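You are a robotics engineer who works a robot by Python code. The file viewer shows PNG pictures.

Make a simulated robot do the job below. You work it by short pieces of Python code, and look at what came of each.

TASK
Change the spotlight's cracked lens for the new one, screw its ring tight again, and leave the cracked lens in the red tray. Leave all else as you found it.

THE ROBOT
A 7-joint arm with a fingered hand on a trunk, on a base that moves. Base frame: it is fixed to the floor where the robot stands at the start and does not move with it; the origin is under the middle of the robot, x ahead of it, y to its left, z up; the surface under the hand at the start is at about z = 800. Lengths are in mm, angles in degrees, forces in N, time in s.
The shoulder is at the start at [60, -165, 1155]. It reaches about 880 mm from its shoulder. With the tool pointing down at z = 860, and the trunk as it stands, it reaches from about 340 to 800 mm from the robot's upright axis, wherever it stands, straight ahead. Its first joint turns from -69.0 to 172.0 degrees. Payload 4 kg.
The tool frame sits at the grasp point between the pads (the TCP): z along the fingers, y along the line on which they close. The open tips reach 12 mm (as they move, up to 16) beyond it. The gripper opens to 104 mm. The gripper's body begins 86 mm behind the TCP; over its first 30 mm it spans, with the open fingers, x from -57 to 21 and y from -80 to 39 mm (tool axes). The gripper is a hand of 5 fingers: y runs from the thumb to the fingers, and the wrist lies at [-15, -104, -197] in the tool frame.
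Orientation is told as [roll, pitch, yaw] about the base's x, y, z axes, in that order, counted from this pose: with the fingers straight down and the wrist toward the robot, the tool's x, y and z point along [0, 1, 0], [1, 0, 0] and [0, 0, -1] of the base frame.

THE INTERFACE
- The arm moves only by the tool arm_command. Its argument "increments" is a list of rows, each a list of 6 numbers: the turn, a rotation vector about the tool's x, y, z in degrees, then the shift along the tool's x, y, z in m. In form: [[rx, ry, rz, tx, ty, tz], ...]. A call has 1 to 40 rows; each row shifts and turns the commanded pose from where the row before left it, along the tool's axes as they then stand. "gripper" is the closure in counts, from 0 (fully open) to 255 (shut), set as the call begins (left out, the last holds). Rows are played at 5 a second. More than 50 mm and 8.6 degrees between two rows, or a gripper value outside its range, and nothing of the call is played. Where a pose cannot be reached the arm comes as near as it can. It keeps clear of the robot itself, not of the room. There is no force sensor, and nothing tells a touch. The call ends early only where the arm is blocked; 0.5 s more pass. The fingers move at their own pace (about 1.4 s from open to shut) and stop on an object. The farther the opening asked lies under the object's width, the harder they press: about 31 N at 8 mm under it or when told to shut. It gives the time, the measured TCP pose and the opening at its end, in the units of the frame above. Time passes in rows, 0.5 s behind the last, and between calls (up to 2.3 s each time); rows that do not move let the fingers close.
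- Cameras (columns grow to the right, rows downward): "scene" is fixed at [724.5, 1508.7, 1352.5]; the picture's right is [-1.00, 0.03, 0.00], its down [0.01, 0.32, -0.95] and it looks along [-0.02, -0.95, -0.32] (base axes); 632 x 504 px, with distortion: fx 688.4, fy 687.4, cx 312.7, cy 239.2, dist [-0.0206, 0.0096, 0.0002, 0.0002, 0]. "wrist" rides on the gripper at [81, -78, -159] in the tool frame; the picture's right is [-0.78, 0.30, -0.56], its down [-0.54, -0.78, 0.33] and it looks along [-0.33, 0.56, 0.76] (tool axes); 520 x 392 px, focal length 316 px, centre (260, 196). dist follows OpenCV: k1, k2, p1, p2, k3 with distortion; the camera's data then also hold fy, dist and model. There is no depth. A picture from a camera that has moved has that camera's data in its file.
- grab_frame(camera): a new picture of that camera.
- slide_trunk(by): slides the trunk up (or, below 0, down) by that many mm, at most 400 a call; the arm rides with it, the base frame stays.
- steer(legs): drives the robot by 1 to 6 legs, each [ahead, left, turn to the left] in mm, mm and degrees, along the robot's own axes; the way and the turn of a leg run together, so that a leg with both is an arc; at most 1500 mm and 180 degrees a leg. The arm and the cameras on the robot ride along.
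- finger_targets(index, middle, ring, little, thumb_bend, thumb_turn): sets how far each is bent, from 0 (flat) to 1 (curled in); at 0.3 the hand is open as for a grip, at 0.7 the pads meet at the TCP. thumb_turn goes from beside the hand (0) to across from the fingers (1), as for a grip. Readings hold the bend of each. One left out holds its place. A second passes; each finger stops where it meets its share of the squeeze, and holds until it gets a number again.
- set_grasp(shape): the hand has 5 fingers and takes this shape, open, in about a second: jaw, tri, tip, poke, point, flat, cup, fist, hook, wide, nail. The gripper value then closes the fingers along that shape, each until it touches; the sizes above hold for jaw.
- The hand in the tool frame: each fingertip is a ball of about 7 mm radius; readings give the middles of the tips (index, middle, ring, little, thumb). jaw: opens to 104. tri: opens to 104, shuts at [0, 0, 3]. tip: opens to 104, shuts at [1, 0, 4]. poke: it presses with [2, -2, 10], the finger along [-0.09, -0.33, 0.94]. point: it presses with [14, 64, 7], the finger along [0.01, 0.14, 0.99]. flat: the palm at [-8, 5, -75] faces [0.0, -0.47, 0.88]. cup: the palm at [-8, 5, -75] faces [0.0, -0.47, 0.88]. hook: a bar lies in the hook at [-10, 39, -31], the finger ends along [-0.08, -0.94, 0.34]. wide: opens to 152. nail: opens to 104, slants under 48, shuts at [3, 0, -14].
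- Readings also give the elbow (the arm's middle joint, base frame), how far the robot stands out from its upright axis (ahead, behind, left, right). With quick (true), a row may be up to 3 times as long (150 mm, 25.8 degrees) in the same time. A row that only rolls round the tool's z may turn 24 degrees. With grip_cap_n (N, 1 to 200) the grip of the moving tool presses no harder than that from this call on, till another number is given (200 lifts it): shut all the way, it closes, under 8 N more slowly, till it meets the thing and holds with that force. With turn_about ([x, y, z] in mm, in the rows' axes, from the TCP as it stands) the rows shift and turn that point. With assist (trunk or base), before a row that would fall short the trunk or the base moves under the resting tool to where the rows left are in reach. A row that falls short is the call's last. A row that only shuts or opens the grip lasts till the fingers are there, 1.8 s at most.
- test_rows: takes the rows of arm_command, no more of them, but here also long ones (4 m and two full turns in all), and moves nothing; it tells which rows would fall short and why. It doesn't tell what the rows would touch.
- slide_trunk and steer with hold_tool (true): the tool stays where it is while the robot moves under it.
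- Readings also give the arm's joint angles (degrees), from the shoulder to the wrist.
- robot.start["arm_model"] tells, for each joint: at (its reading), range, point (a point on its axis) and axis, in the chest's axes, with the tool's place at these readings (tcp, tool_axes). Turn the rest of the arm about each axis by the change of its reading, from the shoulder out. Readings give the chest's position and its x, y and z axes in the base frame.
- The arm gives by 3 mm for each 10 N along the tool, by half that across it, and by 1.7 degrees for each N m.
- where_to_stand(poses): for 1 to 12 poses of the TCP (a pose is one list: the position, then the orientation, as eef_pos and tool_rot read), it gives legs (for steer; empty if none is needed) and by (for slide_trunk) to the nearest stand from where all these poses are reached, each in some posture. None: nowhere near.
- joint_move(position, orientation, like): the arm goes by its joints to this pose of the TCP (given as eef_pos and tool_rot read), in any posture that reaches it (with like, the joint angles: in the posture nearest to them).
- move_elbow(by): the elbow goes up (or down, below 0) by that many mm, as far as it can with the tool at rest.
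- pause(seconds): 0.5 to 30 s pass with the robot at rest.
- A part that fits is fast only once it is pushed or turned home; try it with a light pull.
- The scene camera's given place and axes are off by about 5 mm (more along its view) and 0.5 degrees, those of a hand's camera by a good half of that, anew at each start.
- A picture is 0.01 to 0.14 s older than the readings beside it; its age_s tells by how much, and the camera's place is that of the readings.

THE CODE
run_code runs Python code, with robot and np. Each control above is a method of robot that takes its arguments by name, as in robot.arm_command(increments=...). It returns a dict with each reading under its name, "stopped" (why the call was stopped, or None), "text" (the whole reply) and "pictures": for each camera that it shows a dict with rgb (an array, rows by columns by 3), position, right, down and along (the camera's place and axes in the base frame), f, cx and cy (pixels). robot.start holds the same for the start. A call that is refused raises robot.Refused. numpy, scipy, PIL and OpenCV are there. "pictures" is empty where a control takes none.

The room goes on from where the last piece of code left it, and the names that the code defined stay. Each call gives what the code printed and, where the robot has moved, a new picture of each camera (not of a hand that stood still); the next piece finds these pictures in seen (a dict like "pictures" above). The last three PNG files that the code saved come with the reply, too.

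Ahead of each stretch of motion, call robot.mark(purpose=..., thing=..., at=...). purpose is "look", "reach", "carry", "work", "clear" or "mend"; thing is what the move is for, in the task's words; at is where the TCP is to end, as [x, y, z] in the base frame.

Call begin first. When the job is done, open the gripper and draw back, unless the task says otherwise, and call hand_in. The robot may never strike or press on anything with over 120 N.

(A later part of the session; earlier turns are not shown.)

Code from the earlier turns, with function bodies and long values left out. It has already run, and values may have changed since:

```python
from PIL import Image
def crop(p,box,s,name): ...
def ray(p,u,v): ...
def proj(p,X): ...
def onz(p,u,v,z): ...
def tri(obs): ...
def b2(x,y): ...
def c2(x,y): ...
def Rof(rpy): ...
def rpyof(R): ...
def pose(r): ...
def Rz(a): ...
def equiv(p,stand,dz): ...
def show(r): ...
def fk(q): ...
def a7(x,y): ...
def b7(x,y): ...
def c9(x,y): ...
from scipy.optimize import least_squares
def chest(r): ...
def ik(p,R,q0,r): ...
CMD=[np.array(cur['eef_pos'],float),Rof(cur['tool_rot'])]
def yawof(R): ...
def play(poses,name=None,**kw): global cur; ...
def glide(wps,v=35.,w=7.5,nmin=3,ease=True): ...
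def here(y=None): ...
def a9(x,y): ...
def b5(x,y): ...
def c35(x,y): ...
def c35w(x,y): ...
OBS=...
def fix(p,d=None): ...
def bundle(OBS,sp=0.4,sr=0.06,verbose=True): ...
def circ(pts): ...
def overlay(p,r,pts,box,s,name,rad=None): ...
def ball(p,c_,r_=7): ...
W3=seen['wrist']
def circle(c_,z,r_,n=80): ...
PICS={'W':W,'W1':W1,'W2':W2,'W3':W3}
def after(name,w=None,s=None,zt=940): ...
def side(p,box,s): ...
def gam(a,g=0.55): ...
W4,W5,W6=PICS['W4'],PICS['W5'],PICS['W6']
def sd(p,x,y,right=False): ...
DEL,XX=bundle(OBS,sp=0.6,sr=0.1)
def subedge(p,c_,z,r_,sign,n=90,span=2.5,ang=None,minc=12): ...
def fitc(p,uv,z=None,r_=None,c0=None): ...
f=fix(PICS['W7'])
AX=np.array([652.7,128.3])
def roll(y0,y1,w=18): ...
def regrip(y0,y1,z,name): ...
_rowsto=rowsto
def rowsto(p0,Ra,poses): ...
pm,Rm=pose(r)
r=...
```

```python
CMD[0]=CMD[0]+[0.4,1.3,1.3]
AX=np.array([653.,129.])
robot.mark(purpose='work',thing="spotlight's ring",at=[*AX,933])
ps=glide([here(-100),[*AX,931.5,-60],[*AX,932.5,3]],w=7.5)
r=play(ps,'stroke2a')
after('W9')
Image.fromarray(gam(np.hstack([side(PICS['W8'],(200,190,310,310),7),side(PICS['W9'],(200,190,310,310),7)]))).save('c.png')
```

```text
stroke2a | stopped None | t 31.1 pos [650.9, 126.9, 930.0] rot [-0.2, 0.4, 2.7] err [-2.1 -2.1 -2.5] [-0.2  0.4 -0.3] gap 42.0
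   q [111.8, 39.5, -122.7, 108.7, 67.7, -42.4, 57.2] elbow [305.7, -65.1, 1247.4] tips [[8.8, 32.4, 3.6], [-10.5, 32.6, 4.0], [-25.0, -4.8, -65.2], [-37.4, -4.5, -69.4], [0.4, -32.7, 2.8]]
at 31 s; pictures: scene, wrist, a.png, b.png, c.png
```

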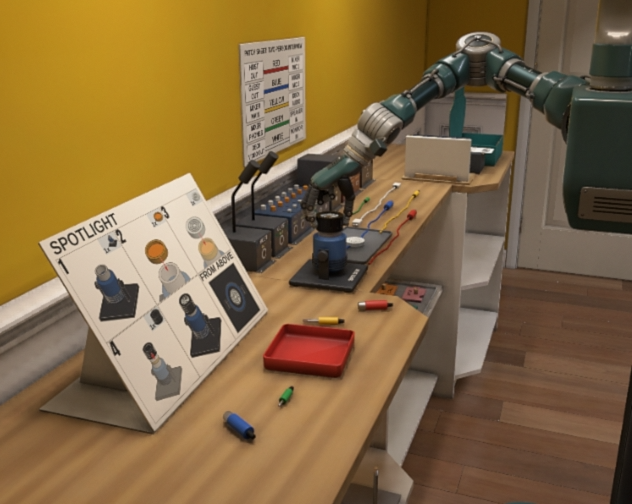

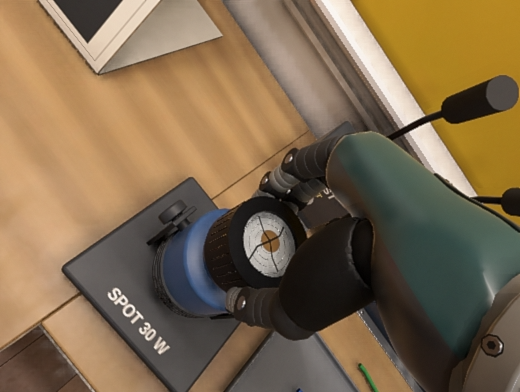

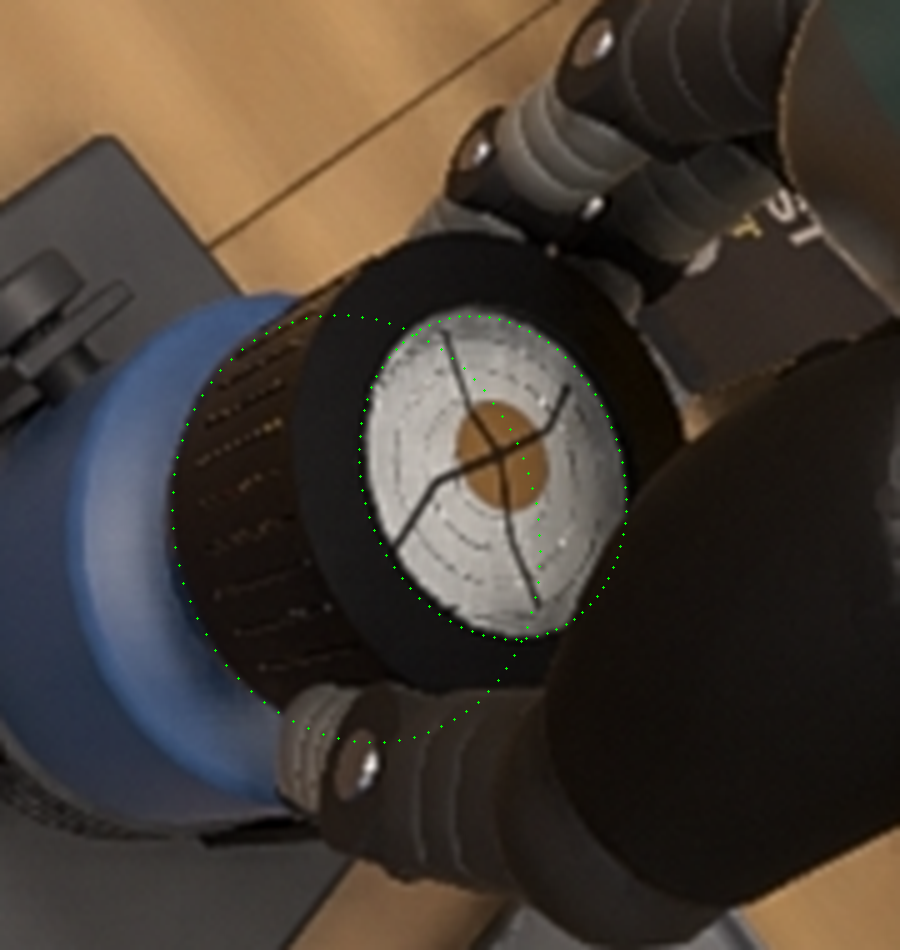

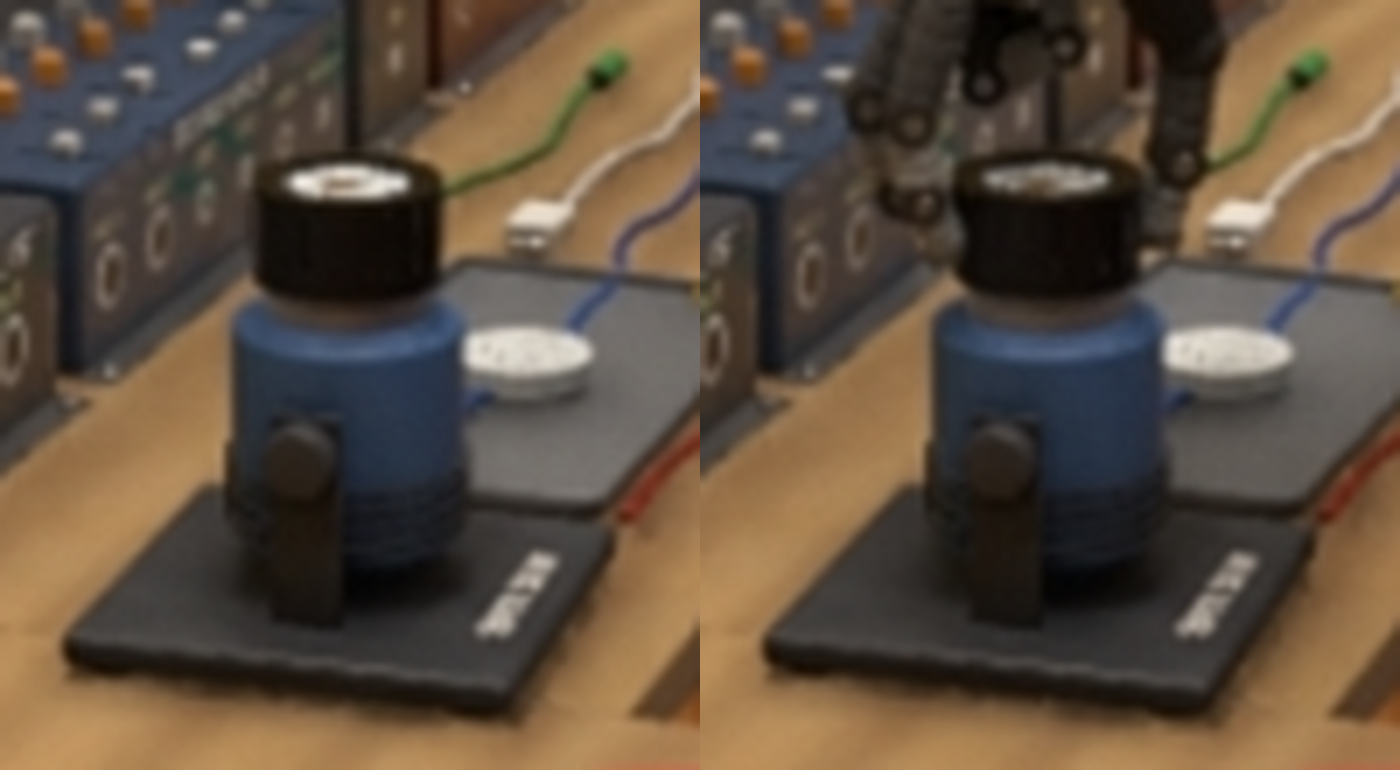

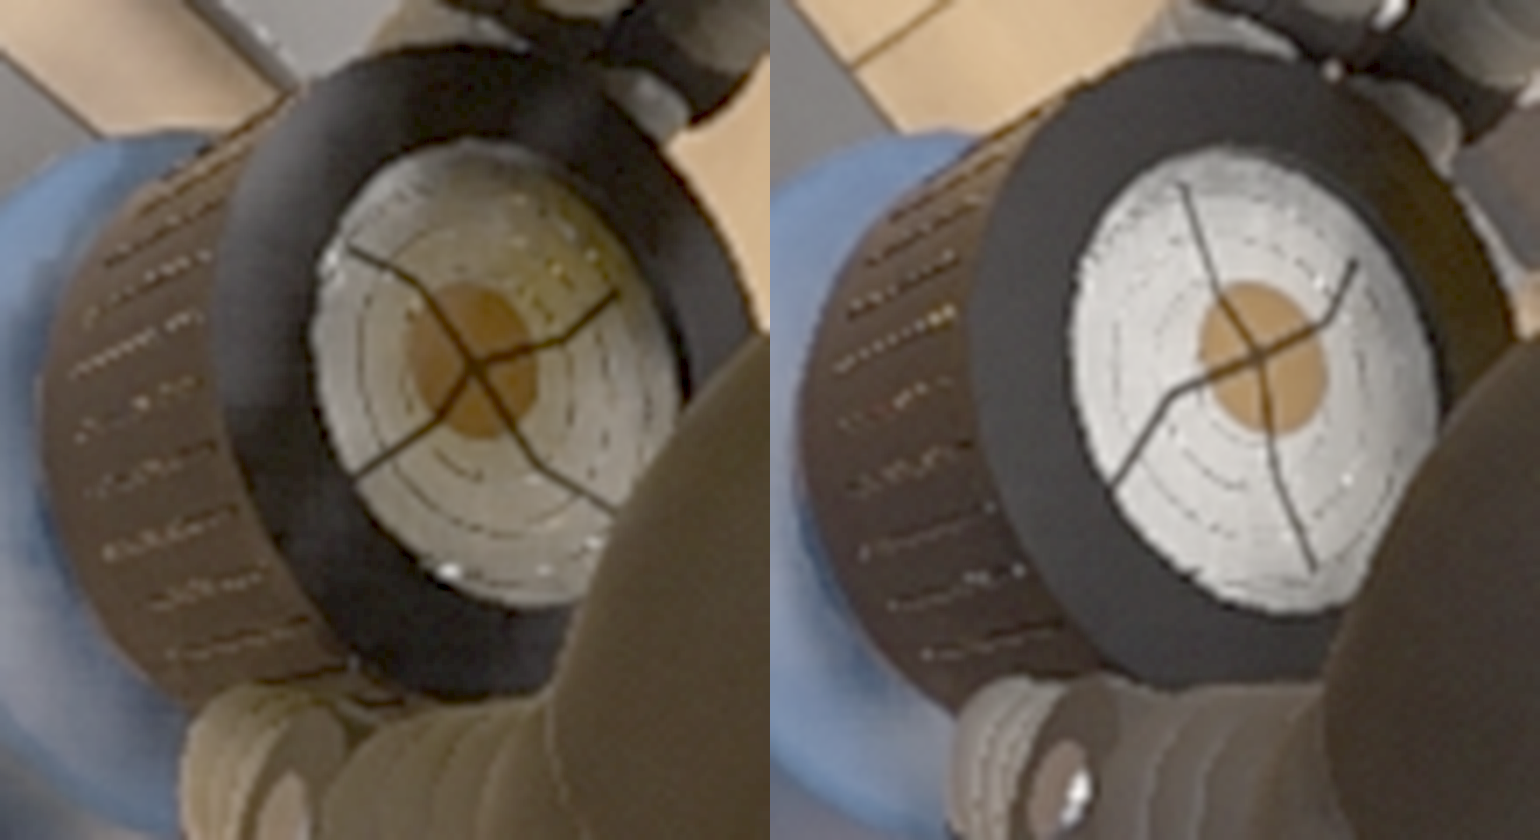

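```python
robot.mark(purpose='work',thing="spotlight's ring",at=[*AX,934])
ps=glide([here(3),[*AX,934,110]],w=7.5)
r=play(ps,'stroke2b')
after('W10')
Image.fromarray(gam(np.hstack([side(PICS['W6'],(200,190,310,310),7),side(PICS['W10'],(200,190,310,310),7)]))).save('c.png')
```

```text
stroke2b | stopped None | t 34.7 pos [654.2, 126.6, 930.5] rot [-0.4, 0.0, 109.7] err [ 1.2 -2.4 -3.5] [ 0.1 -0.4 -0.3] gap 41.6
   q [91.4, 26.8, -97.3, 63.6, 130.8, -88.3, -97.6] elbow [382.2, -24.2, 1159.9] tips [[8.8, 32.4, 3.6], [-7.8, 32.0, 4.2], [-25.3, -4.6, -65.3], [-37.2, -4.9, -71.4], [0.4, -32.7, 2.8]]
at 35 s; pictures: scene, wrist, a.png, b.png, c.png
```

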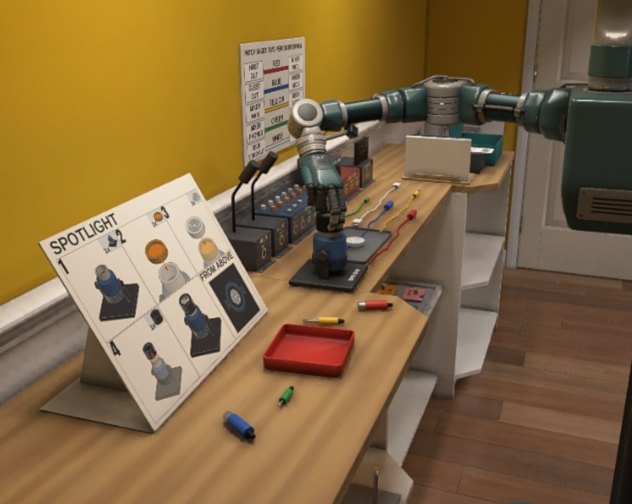

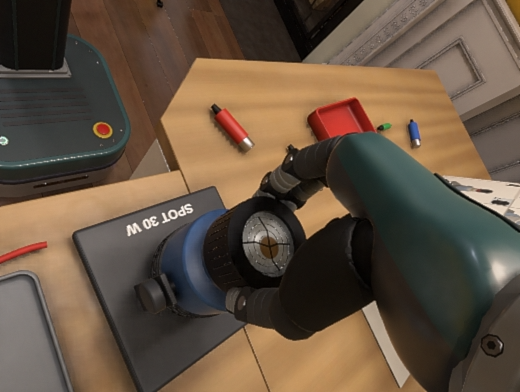

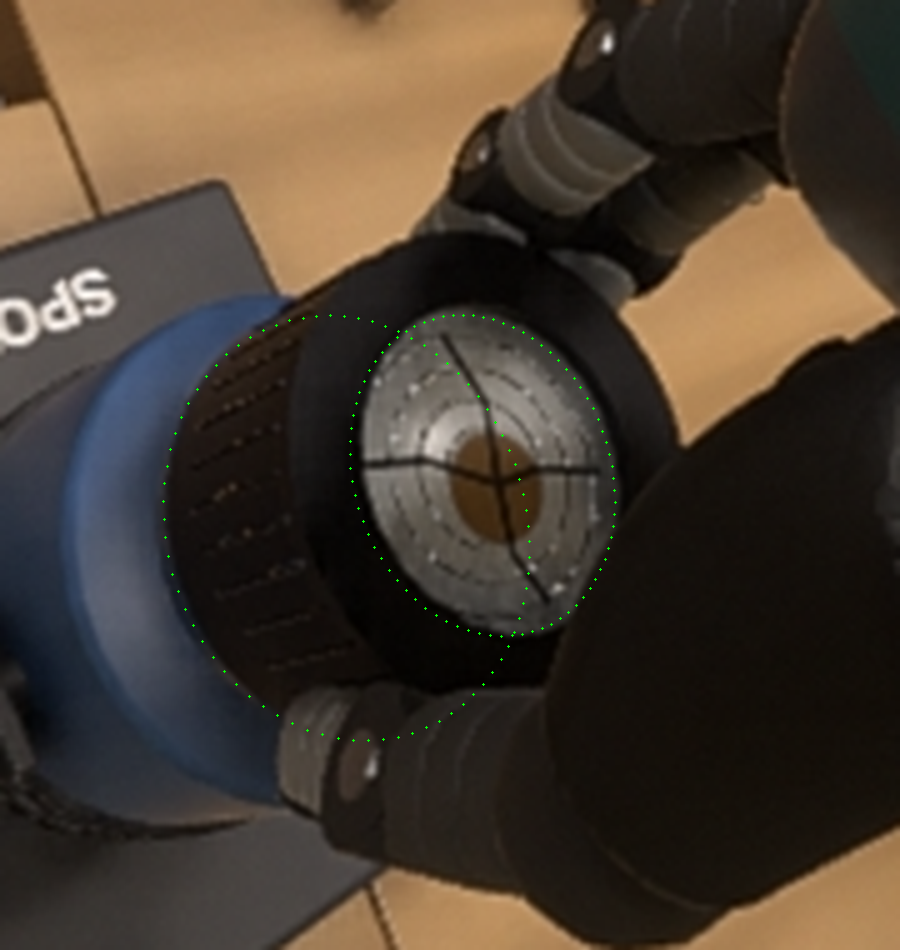

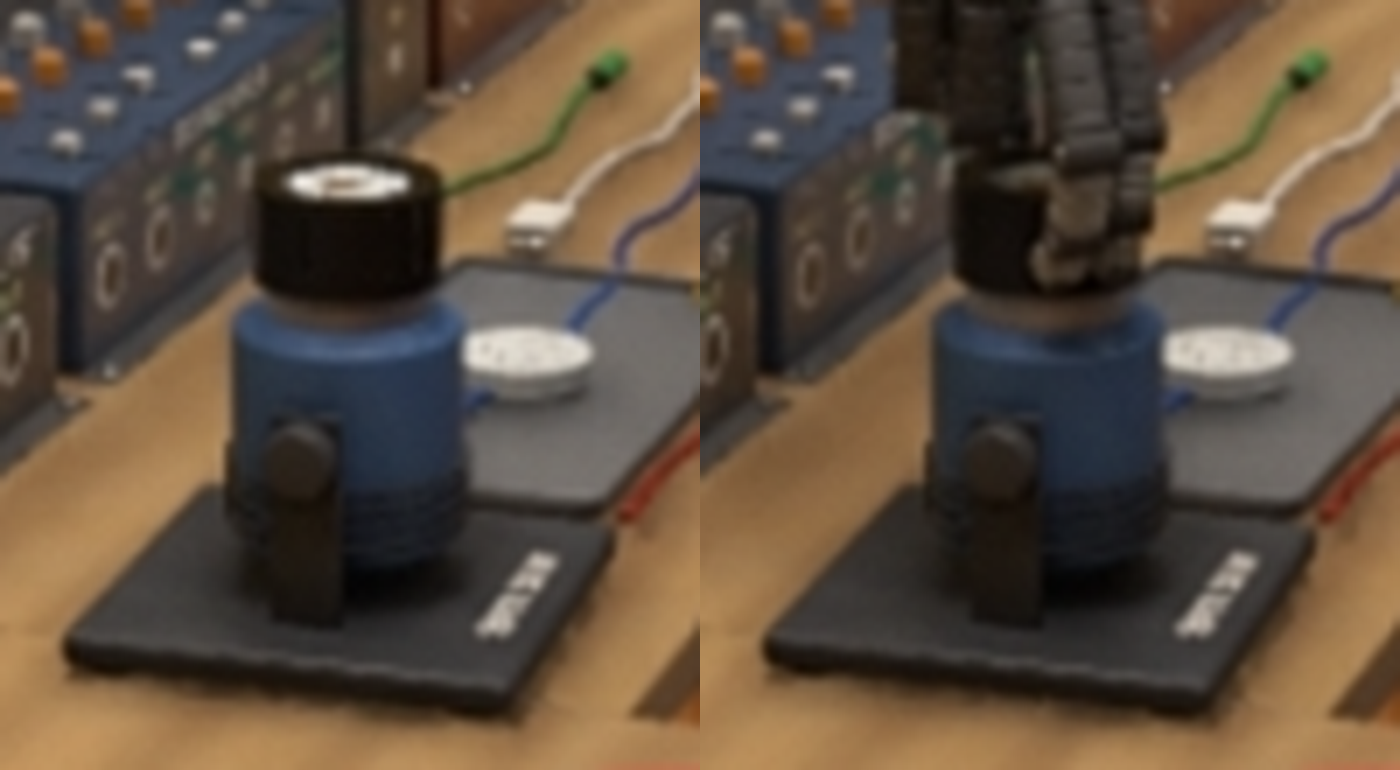

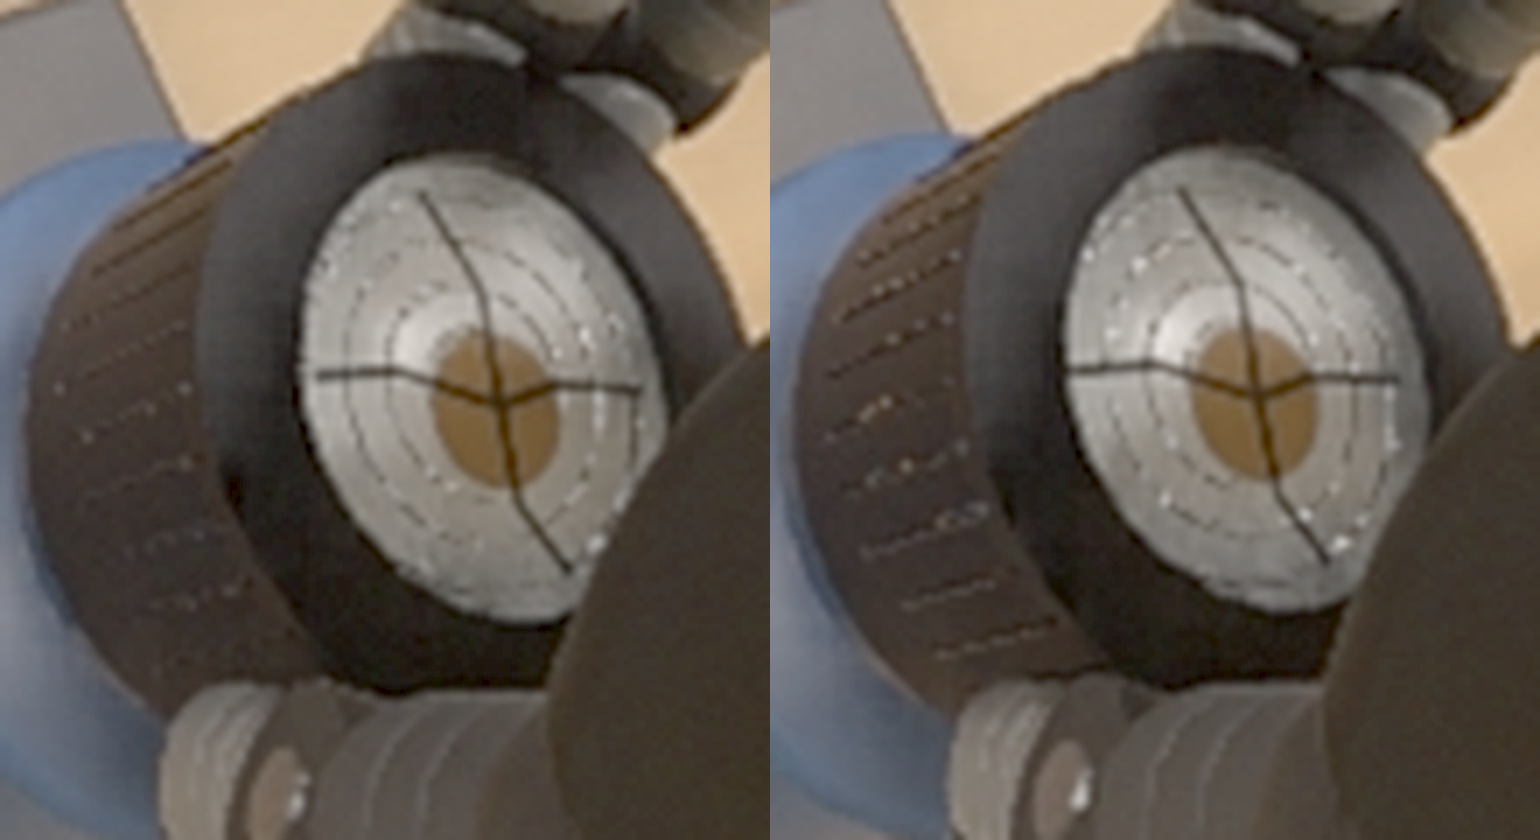

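```python
TURN=420
r=regrip(110,-110,930,'s3')
pm,Rm=pose(r)
if r['stopped'] is None and np.linalg.norm(pm-CMD[0])<3.5:
    r=play([(CMD[0].copy(),CMD[1].copy())],'grip3',gripper=255)
    PICS['g3']=robot.grab_frame(camera='wrist')['pictures']['wrist']
    robot.mark(purpose='work',thing="spotlight's ring",at=[*AX,934])
    ps=glide([here(-110),[*AX,933,-70],[*AX,934,20]],w=7.5)
    r=play(ps,'stroke3a');TURN+=130
    after('W11')
    Image.fromarray(gam(np.hstack([side(PICS['W5'],(200,190,310,310),7),side(PICS['W11'],(200,190,310,310),7)]))).save('c.png')
```

```text
s3 back | stopped None | t 39.7 pos [652.2, 128.9, 929.9] rot [0.0, 0.2, -110.3] err [-0.8 -0.1 -0.1] [ 0.2 -0.1 -0.3] gap 84.0
   q [102.8, 12.6, -113.1, 81.3, 89.0, -105.2, 152.4] elbow [428.2, 42.9, 1220.8] tips [[8.7, 49.1, 4.0], [-7.9, 48.9, 3.9], [-24.5, -7.1, -56.5], [-36.7, -8.6, -62.4], [-0.5, -50.4, 3.1]]
grip3 | stopped None | t 41.4 pos [652.1, 128.4, 929.8] rot [0.0, 0.2, -110.2] err [-0.9 -0.6 -0.2] [ 0.2 -0.1 -0.2] gap 52.3
   q [102.8, 12.7, -113.1, 81.4, 88.9, -105.1, 152.3] elbow [428.2, 42.9, 1220.8] tips [[8.9, 33.2, 3.9], [-9.1, 32.8, 3.9], [-24.5, -7.1, -56.5], [-36.7, -8.6, -62.4], [-0.8, -33.8, 2.7]]
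stroke3a | stopped None | t 45.8 pos [651.5, 127.3, 931.5] rot [-0.2, 0.0, 19.9] err [-1.5 -1.7 -2.5] [-0.2 -0.1 -0.1] gap 41.6
   q [110.3, 41.8, -121.6, 104.8, 84.3, -34.5, 25.5] elbow [298.7, -72.3, 1237.1] tips [[8.8, 30.5, 3.6], [-9.0, 31.7, 3.5], [-25.2, -4.6, -65.1], [-37.1, -6.4, -70.7], [1.1, -33.0, 2.5]]
at 46 s; pictures: scene, wrist, a.png, b.png, c.png
```

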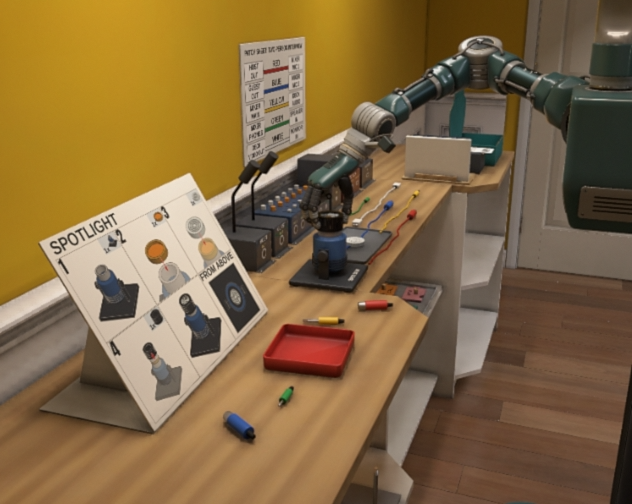

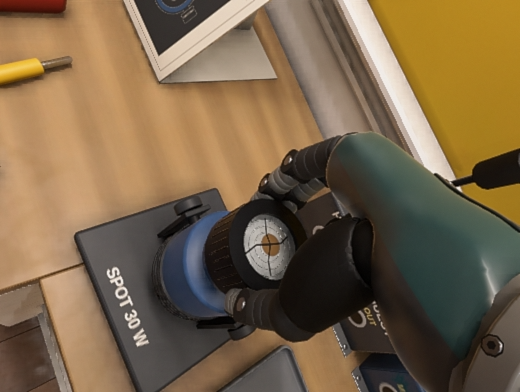

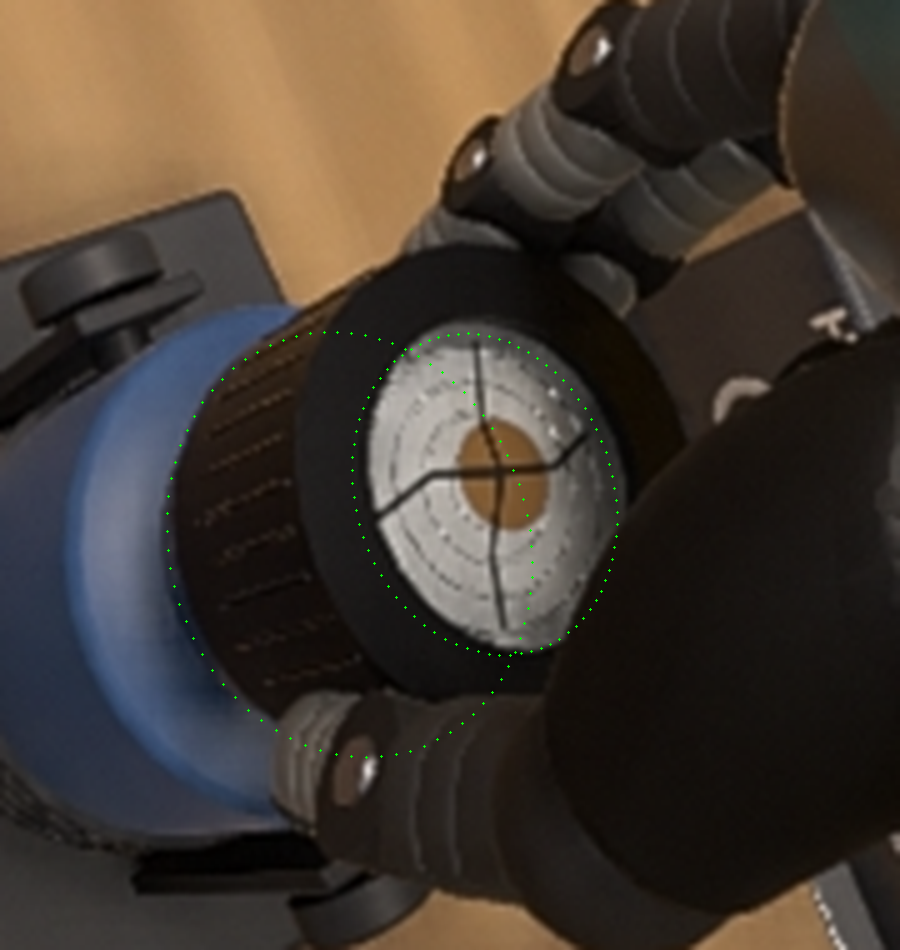

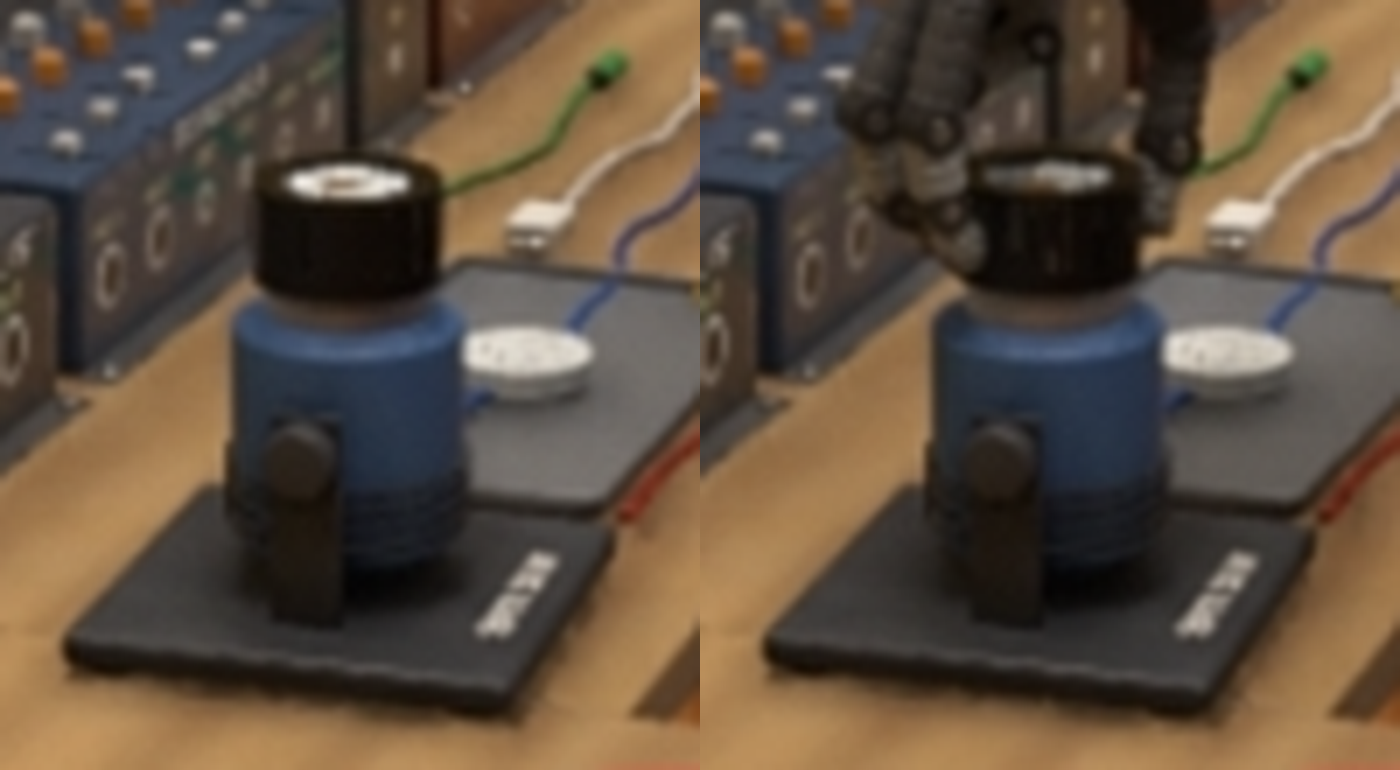

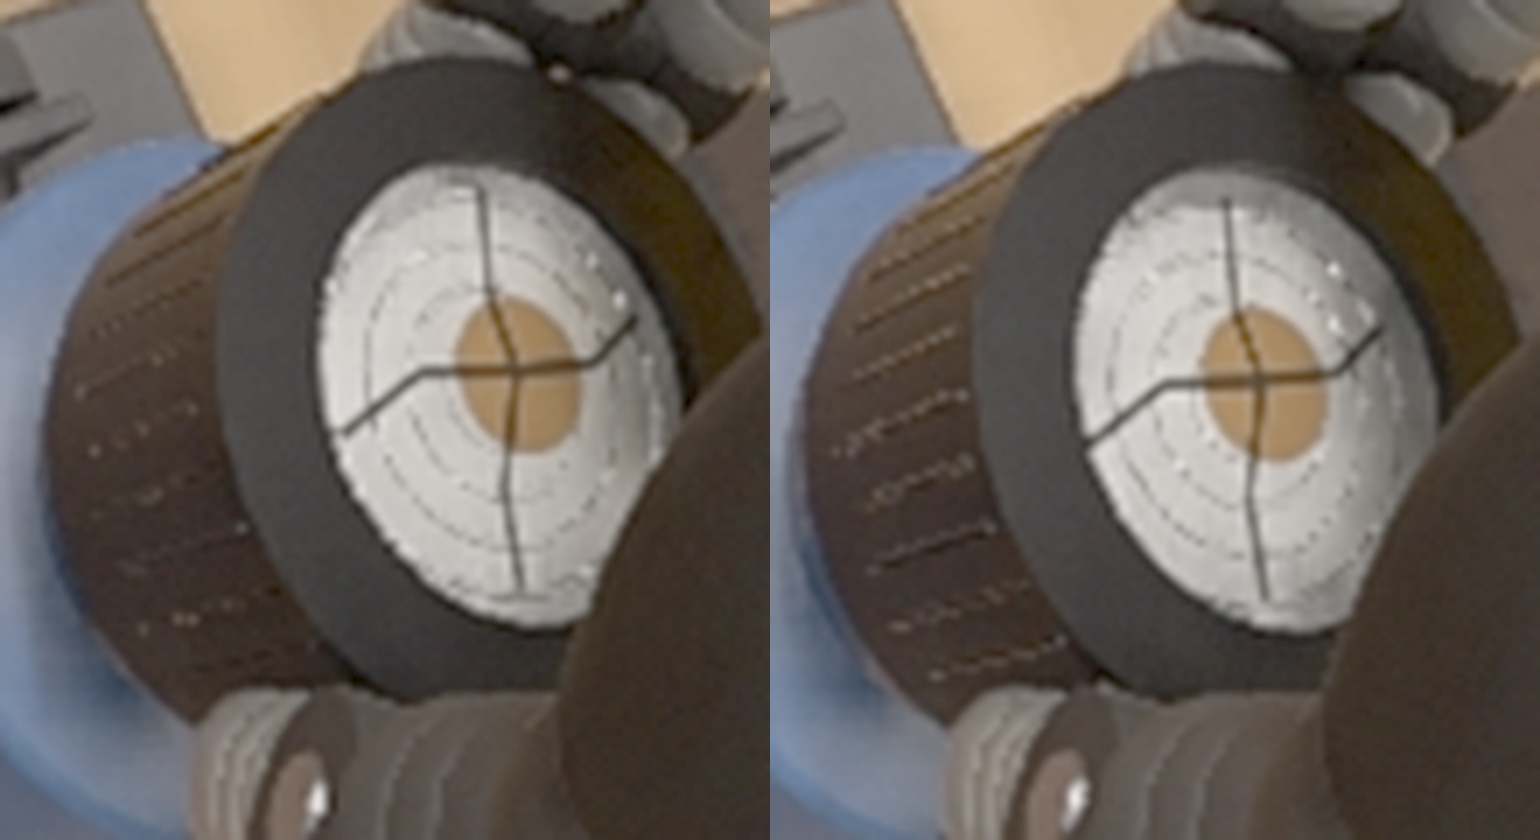

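```python
def spot(p):
    f=fix(p);uv=subedge(f,XX['crack'][:2],940.3,6.3,0,n=72,span=2.2,minc=8)
    x,_,_=fitc(f,uv,z=940.3,c0=XX['crack'][:2]);uv=subedge(f,x[:2],940.3,6.3,0,n=72,span=1.2,minc=8)
    return fitc(f,uv,z=940.3,c0=x[:2])
def rise(p):
    f=fix(p);s_=spot(p)[0]
    f['position']=f['position']+np.r_[XX['crack'][:2]-s_[:2],0]
    uv=subedge(f,AX,942,18.7,-1,span=3.5)
    x=fitc(f,uv,z=940.3)[0]
    cam=f['position']-np.r_[AX,940.3]
    return np.array(s_[:2]),s_[3],np.array(x[:2]),x[3],-cam[:2]/cam[2]
res_=[]
for n,t in [('W2',0),('W3',0),('W4',30),('W5',120),('W6',210),('W7',210),('W8',210),('W9',313),('W10',420),('g3',420),('W11',550)]:
    a=rise(PICS[n]);res_.append((t,a[2],a[4]));print(n,t,a[0],a[1],np.round(a[2],2).tolist(),a[3])
A=[];b=[]
for t,c_,k in res_:
    A+= [[1,0,k[0],k[0]*t/360],[0,1,k[1],k[1]*t/360]];b+=list(c_)
sol=np.linalg.lstsq(np.array(A),np.array(b),rcond=None)[0];print(np.round(sol,2).tolist())
for t,c_,k in res_: print(t,round(float((c_-sol[:2])@k/(k@k)),2))
```

```text
W2 0 [656.2 128.7] 6.63 [652.57, 129.0] 19.01
W3 0 [655.8 128.2] 6.73 [652.59, 128.9] 18.68
W4 30 [654.2 127.8] 6.77 [652.8, 128.73] 18.77
W5 120 [655.8 127.6] 6.75 [653.57, 129.26] 18.77
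W6 210 [654.9 129. ] 6.73 [652.63, 130.38] 18.71
W7 210 [655.  128.5] 6.76 [652.69, 130.35] 18.84
W8 210 [655.5 129.5] 6.72 [652.11, 128.16] 18.58
W9 313 [654.9 129.4] 6.71 [653.79, 128.55] 18.8
W10 420 [655.1 128. ] 6.74 [652.91, 130.88] 18.79
g3 420 [655.  128.6] 6.79 [651.16, 128.36] 18.82
W11 550 [655.6 128.9] 6.75 [654.67, 128.61] 19.0
[652.67, 129.27, 0.43, 1.47]
0 0.41
0 0.36
30 0.55
120 1.03
210 1.26
210 1.26
210 1.39
313 1.68
420 1.99
420 2.27
550 2.68
at 46 s; pictures: none, as the robot has not moved
```

```python
def risev(p):
    a=rise(p);k=a[4];return round(float((a[2]-sol[:2])@k/(k@k)-sol[2]),2),a
robot.mark(purpose='work',thing="spotlight's ring",at=[*AX,934.7])
ps=glide([here(20),[*AX,934.7,130]],w=7.5)
r=play(ps,'stroke3b');TURN+=110
after('W12');print(TURN,TURN/240,risev(PICS['W12']))
```

```text
stroke3b | stopped None | t 49.5 pos [652.8, 127.6, 931.1] rot [-0.5, -0.2, 129.6] err [-0.2 -1.4 -3.6] [ 0.5 -0.3 -0.4] gap 41.6
   q [90.8, 20.1, -96.7, 55.3, 127.6, -101.2, -114.8] elbow [414.7, 4.6, 1159.6] tips [[8.8, 30.5, 3.6], [-7.8, 32.5, 3.6], [-25.2, -4.6, -65.1], [-37.1, -6.4, -70.7], [0.0, -32.7, 2.7]]
660 2.75 (2.66, (array([655. , 127.8]), 6.73, array([652.5, 131.7]), 18.92, array([0.1, 0.8])))
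at 49 s; pictures: scene, wrist, a.png, b.png
```

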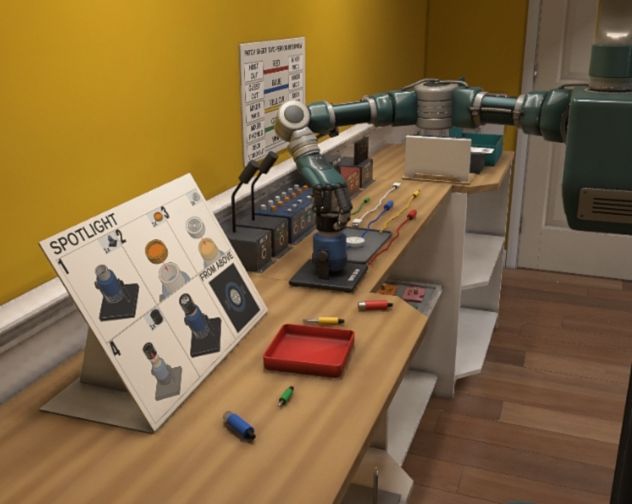

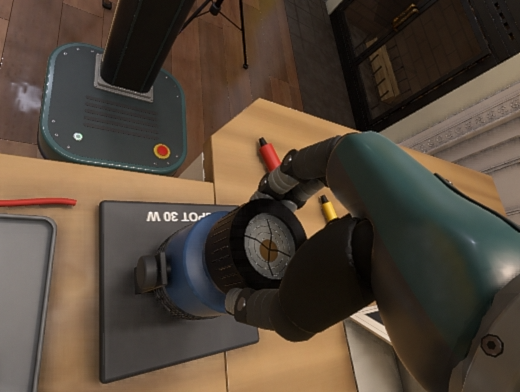

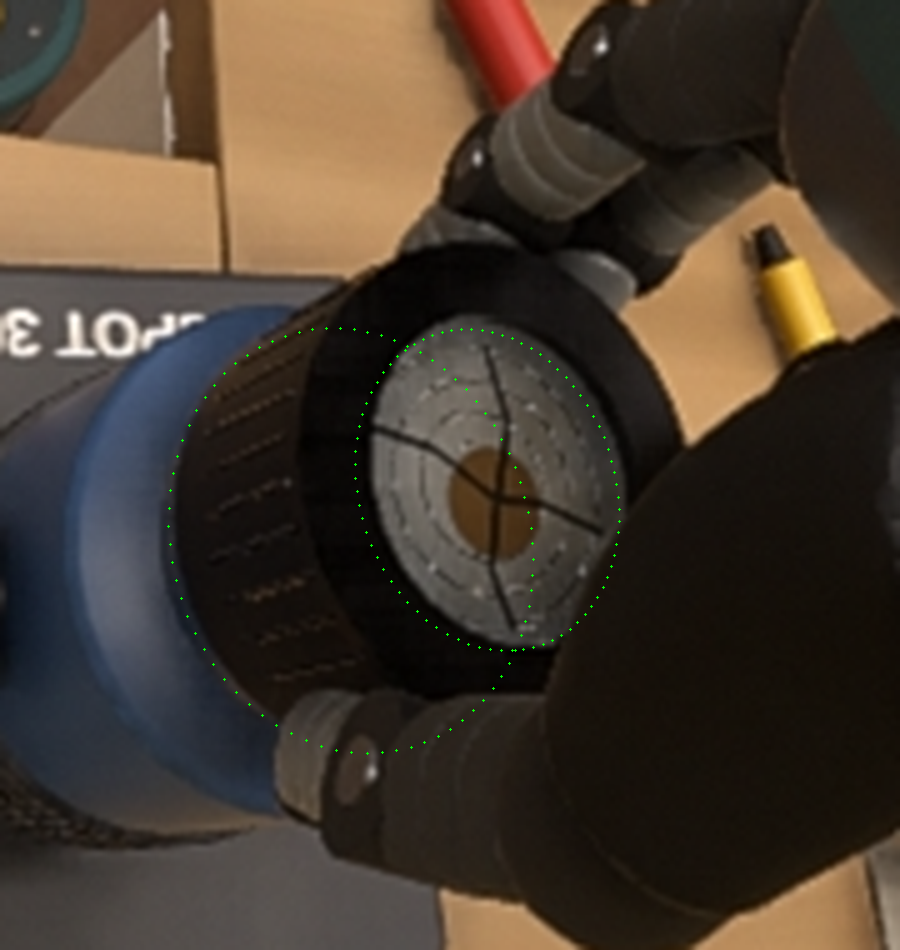

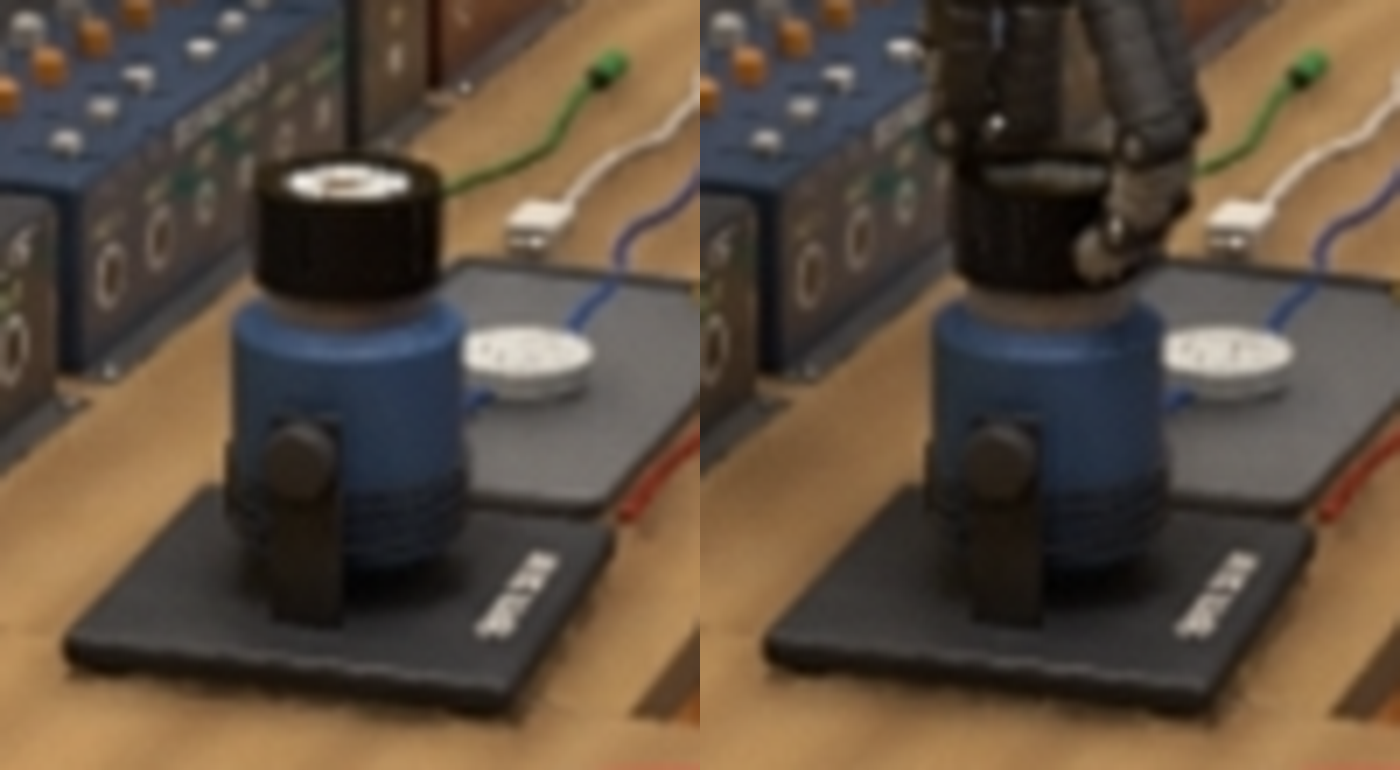

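```python
r=regrip(130,-110,931,'s4')
pm,Rm=pose(r)
if r['stopped'] is None and np.linalg.norm(pm-CMD[0])<3.5:
    r=play([(CMD[0].copy(),CMD[1].copy())],'grip4',gripper=255)
    PICS['g4']=robot.grab_frame(camera='wrist')['pictures']['wrist']
    robot.mark(purpose='work',thing="spotlight's ring",at=[*AX,934.8])
    ps=glide([here(-110),[*AX,934,-70],[*AX,934.8,-10]],w=7.5)
    r=play(ps,'stroke4a');TURN+=100
    after('W13');print(TURN,TURN/240,risev(PICS['g4']),risev(PICS['W13']))
```

```text
s4 back | stopped None | t 54.6 pos [652.3, 128.4, 929.9] rot [0.2, 0.1, -110.5] err [-0.7 -0.6 -1.1] [ 0.  -0.2 -0.5] gap 83.4
   q [103.3, 12.3, -114.4, 81.4, 89.7, -104.2, 152.8] elbow [432.1, 45.5, 1226.0] tips [[9.1, 49.5, 4.3], [-8.2, 48.4, 3.8], [-25.1, -6.6, -55.2], [-35.6, -8.0, -61.5], [-0.5, -50.2, 3.3]]
grip4 | stopped None | t 56.5 pos [652.0, 129.2, 929.7] rot [0.1, 0.1, -110.1] err [-1.   0.2 -1.3] [ 0.1 -0.1 -0.1] gap 44.2
   q [103.3, 12.3, -114.4, 81.5, 89.7, -104.2, 152.6] elbow [427.9, 46.1, 1225.3] tips [[8.3, 33.3, 4.0], [-8.7, 31.6, 4.4], [-24.5, -7.0, -60.8], [-35.7, -8.0, -66.2], [-0.6, -31.6, 2.9]]
stroke4a | stopped None | t 60.1 pos [652.3, 127.6, 931.4] rot [-0.3, 0.2, -10.0] err [-0.7 -1.4 -3.4] [-0.3  0.2  0. ] gap 41.6
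   q [111.7, 37.1, -121.9, 110.5, 61.3, -51.3, 75.1] elbow [321.6, -57.8, 1252.9] tips [[9.2, 31.8, 3.8], [-9.2, 31.0, 3.8], [-24.5, -3.9, -65.3], [-37.1, -6.4, -71.4], [-0.1, -32.9, 3.1]]
760 3.1666666666666665 (2.94, (array([655.3, 129. ]), 6.71, array([650.3, 128.3]), 18.74, array([-0.7, -0.3]))) (3.27, (array([655.3, 127.2]), 6.74, array([654.4, 127. ]), 19.04, array([ 0.4, -0.6])))
at 60 s; pictures: scene, wrist, a.png, b.png
```

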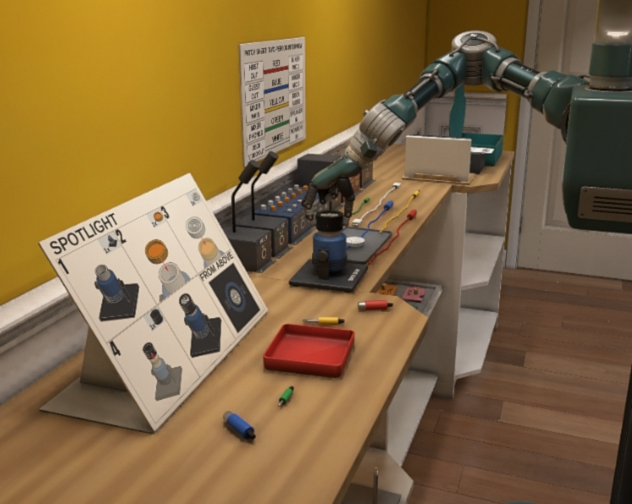

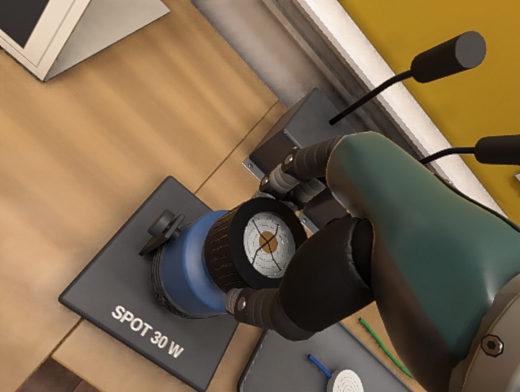

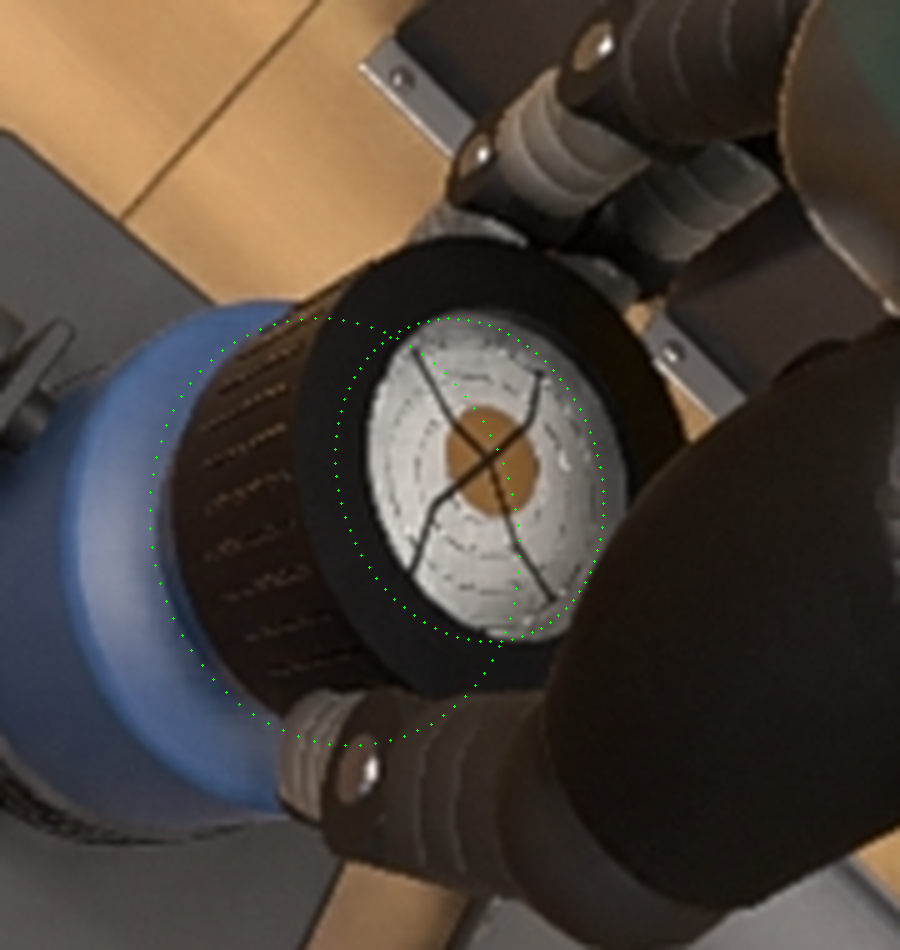

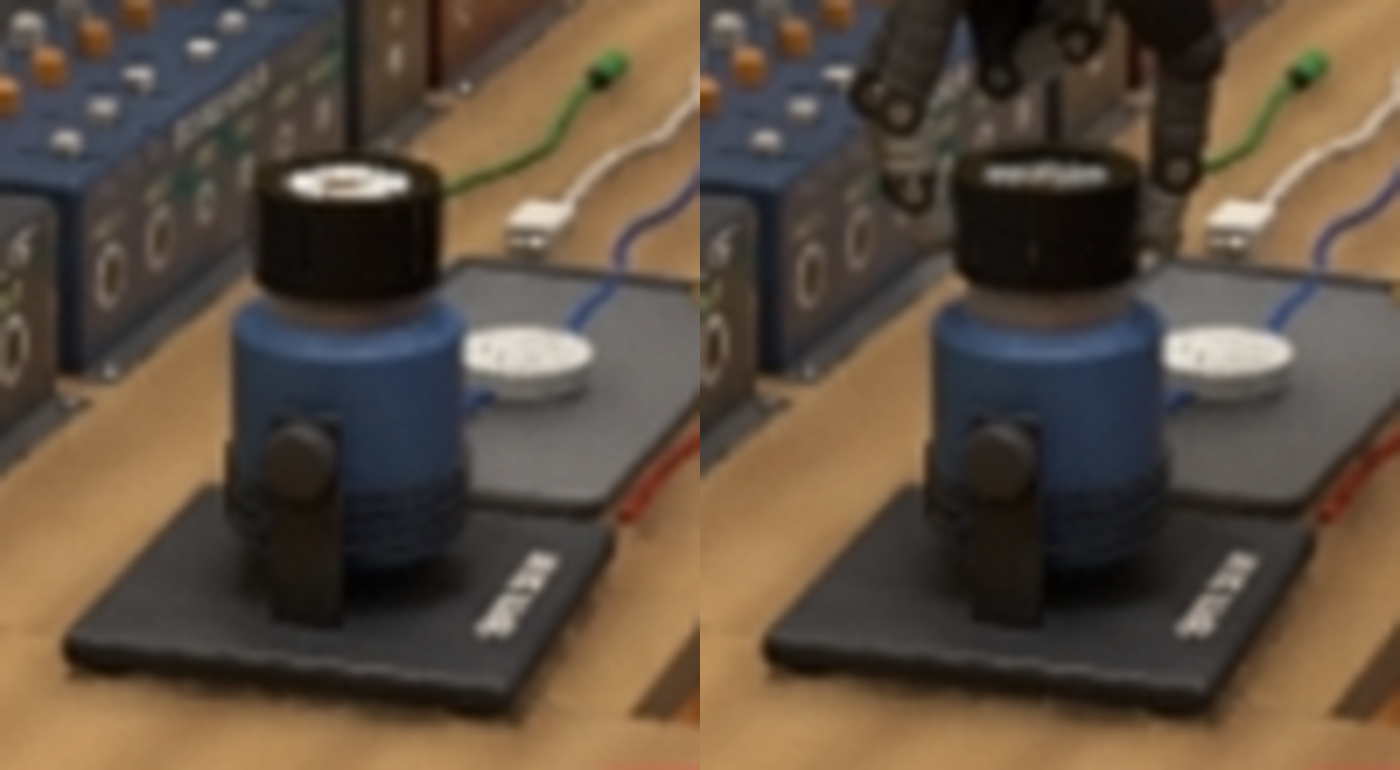

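```python
robot.mark(purpose='work',thing="spotlight's ring",at=[*AX,935.4])
ps=glide([here(-10),[*AX,935.4,130]],w=7.8)
r=play(ps,'stroke4b');TURN+=140
after('W14');print(TURN,TURN/240,risev(PICS['W14']))
```

```text
stroke4b | stopped None | t 64.6 pos [654.1, 128.2, 931.4] rot [0.1, 0.0, 129.5] err [ 1.1 -0.8 -4. ] [-0.1  0.1 -0.5] gap 41.4
   q [91.9, 19.7, -98.8, 55.1, 129.2, -100.7, -115.0] elbow [409.2, 9.4, 1158.7] tips [[9.2, 31.8, 3.8], [-9.2, 31.0, 3.8], [-24.5, -3.9, -65.3], [-37.1, -6.4, -71.4], [-0.6, -31.4, 3.1]]
900 3.75 (3.78, (array([655.4, 128.2]), 6.8, array([652.7, 132.5]), 19.11, array([0.1, 0.8])))
at 65 s; pictures: scene, wrist, a.png, b.png
```

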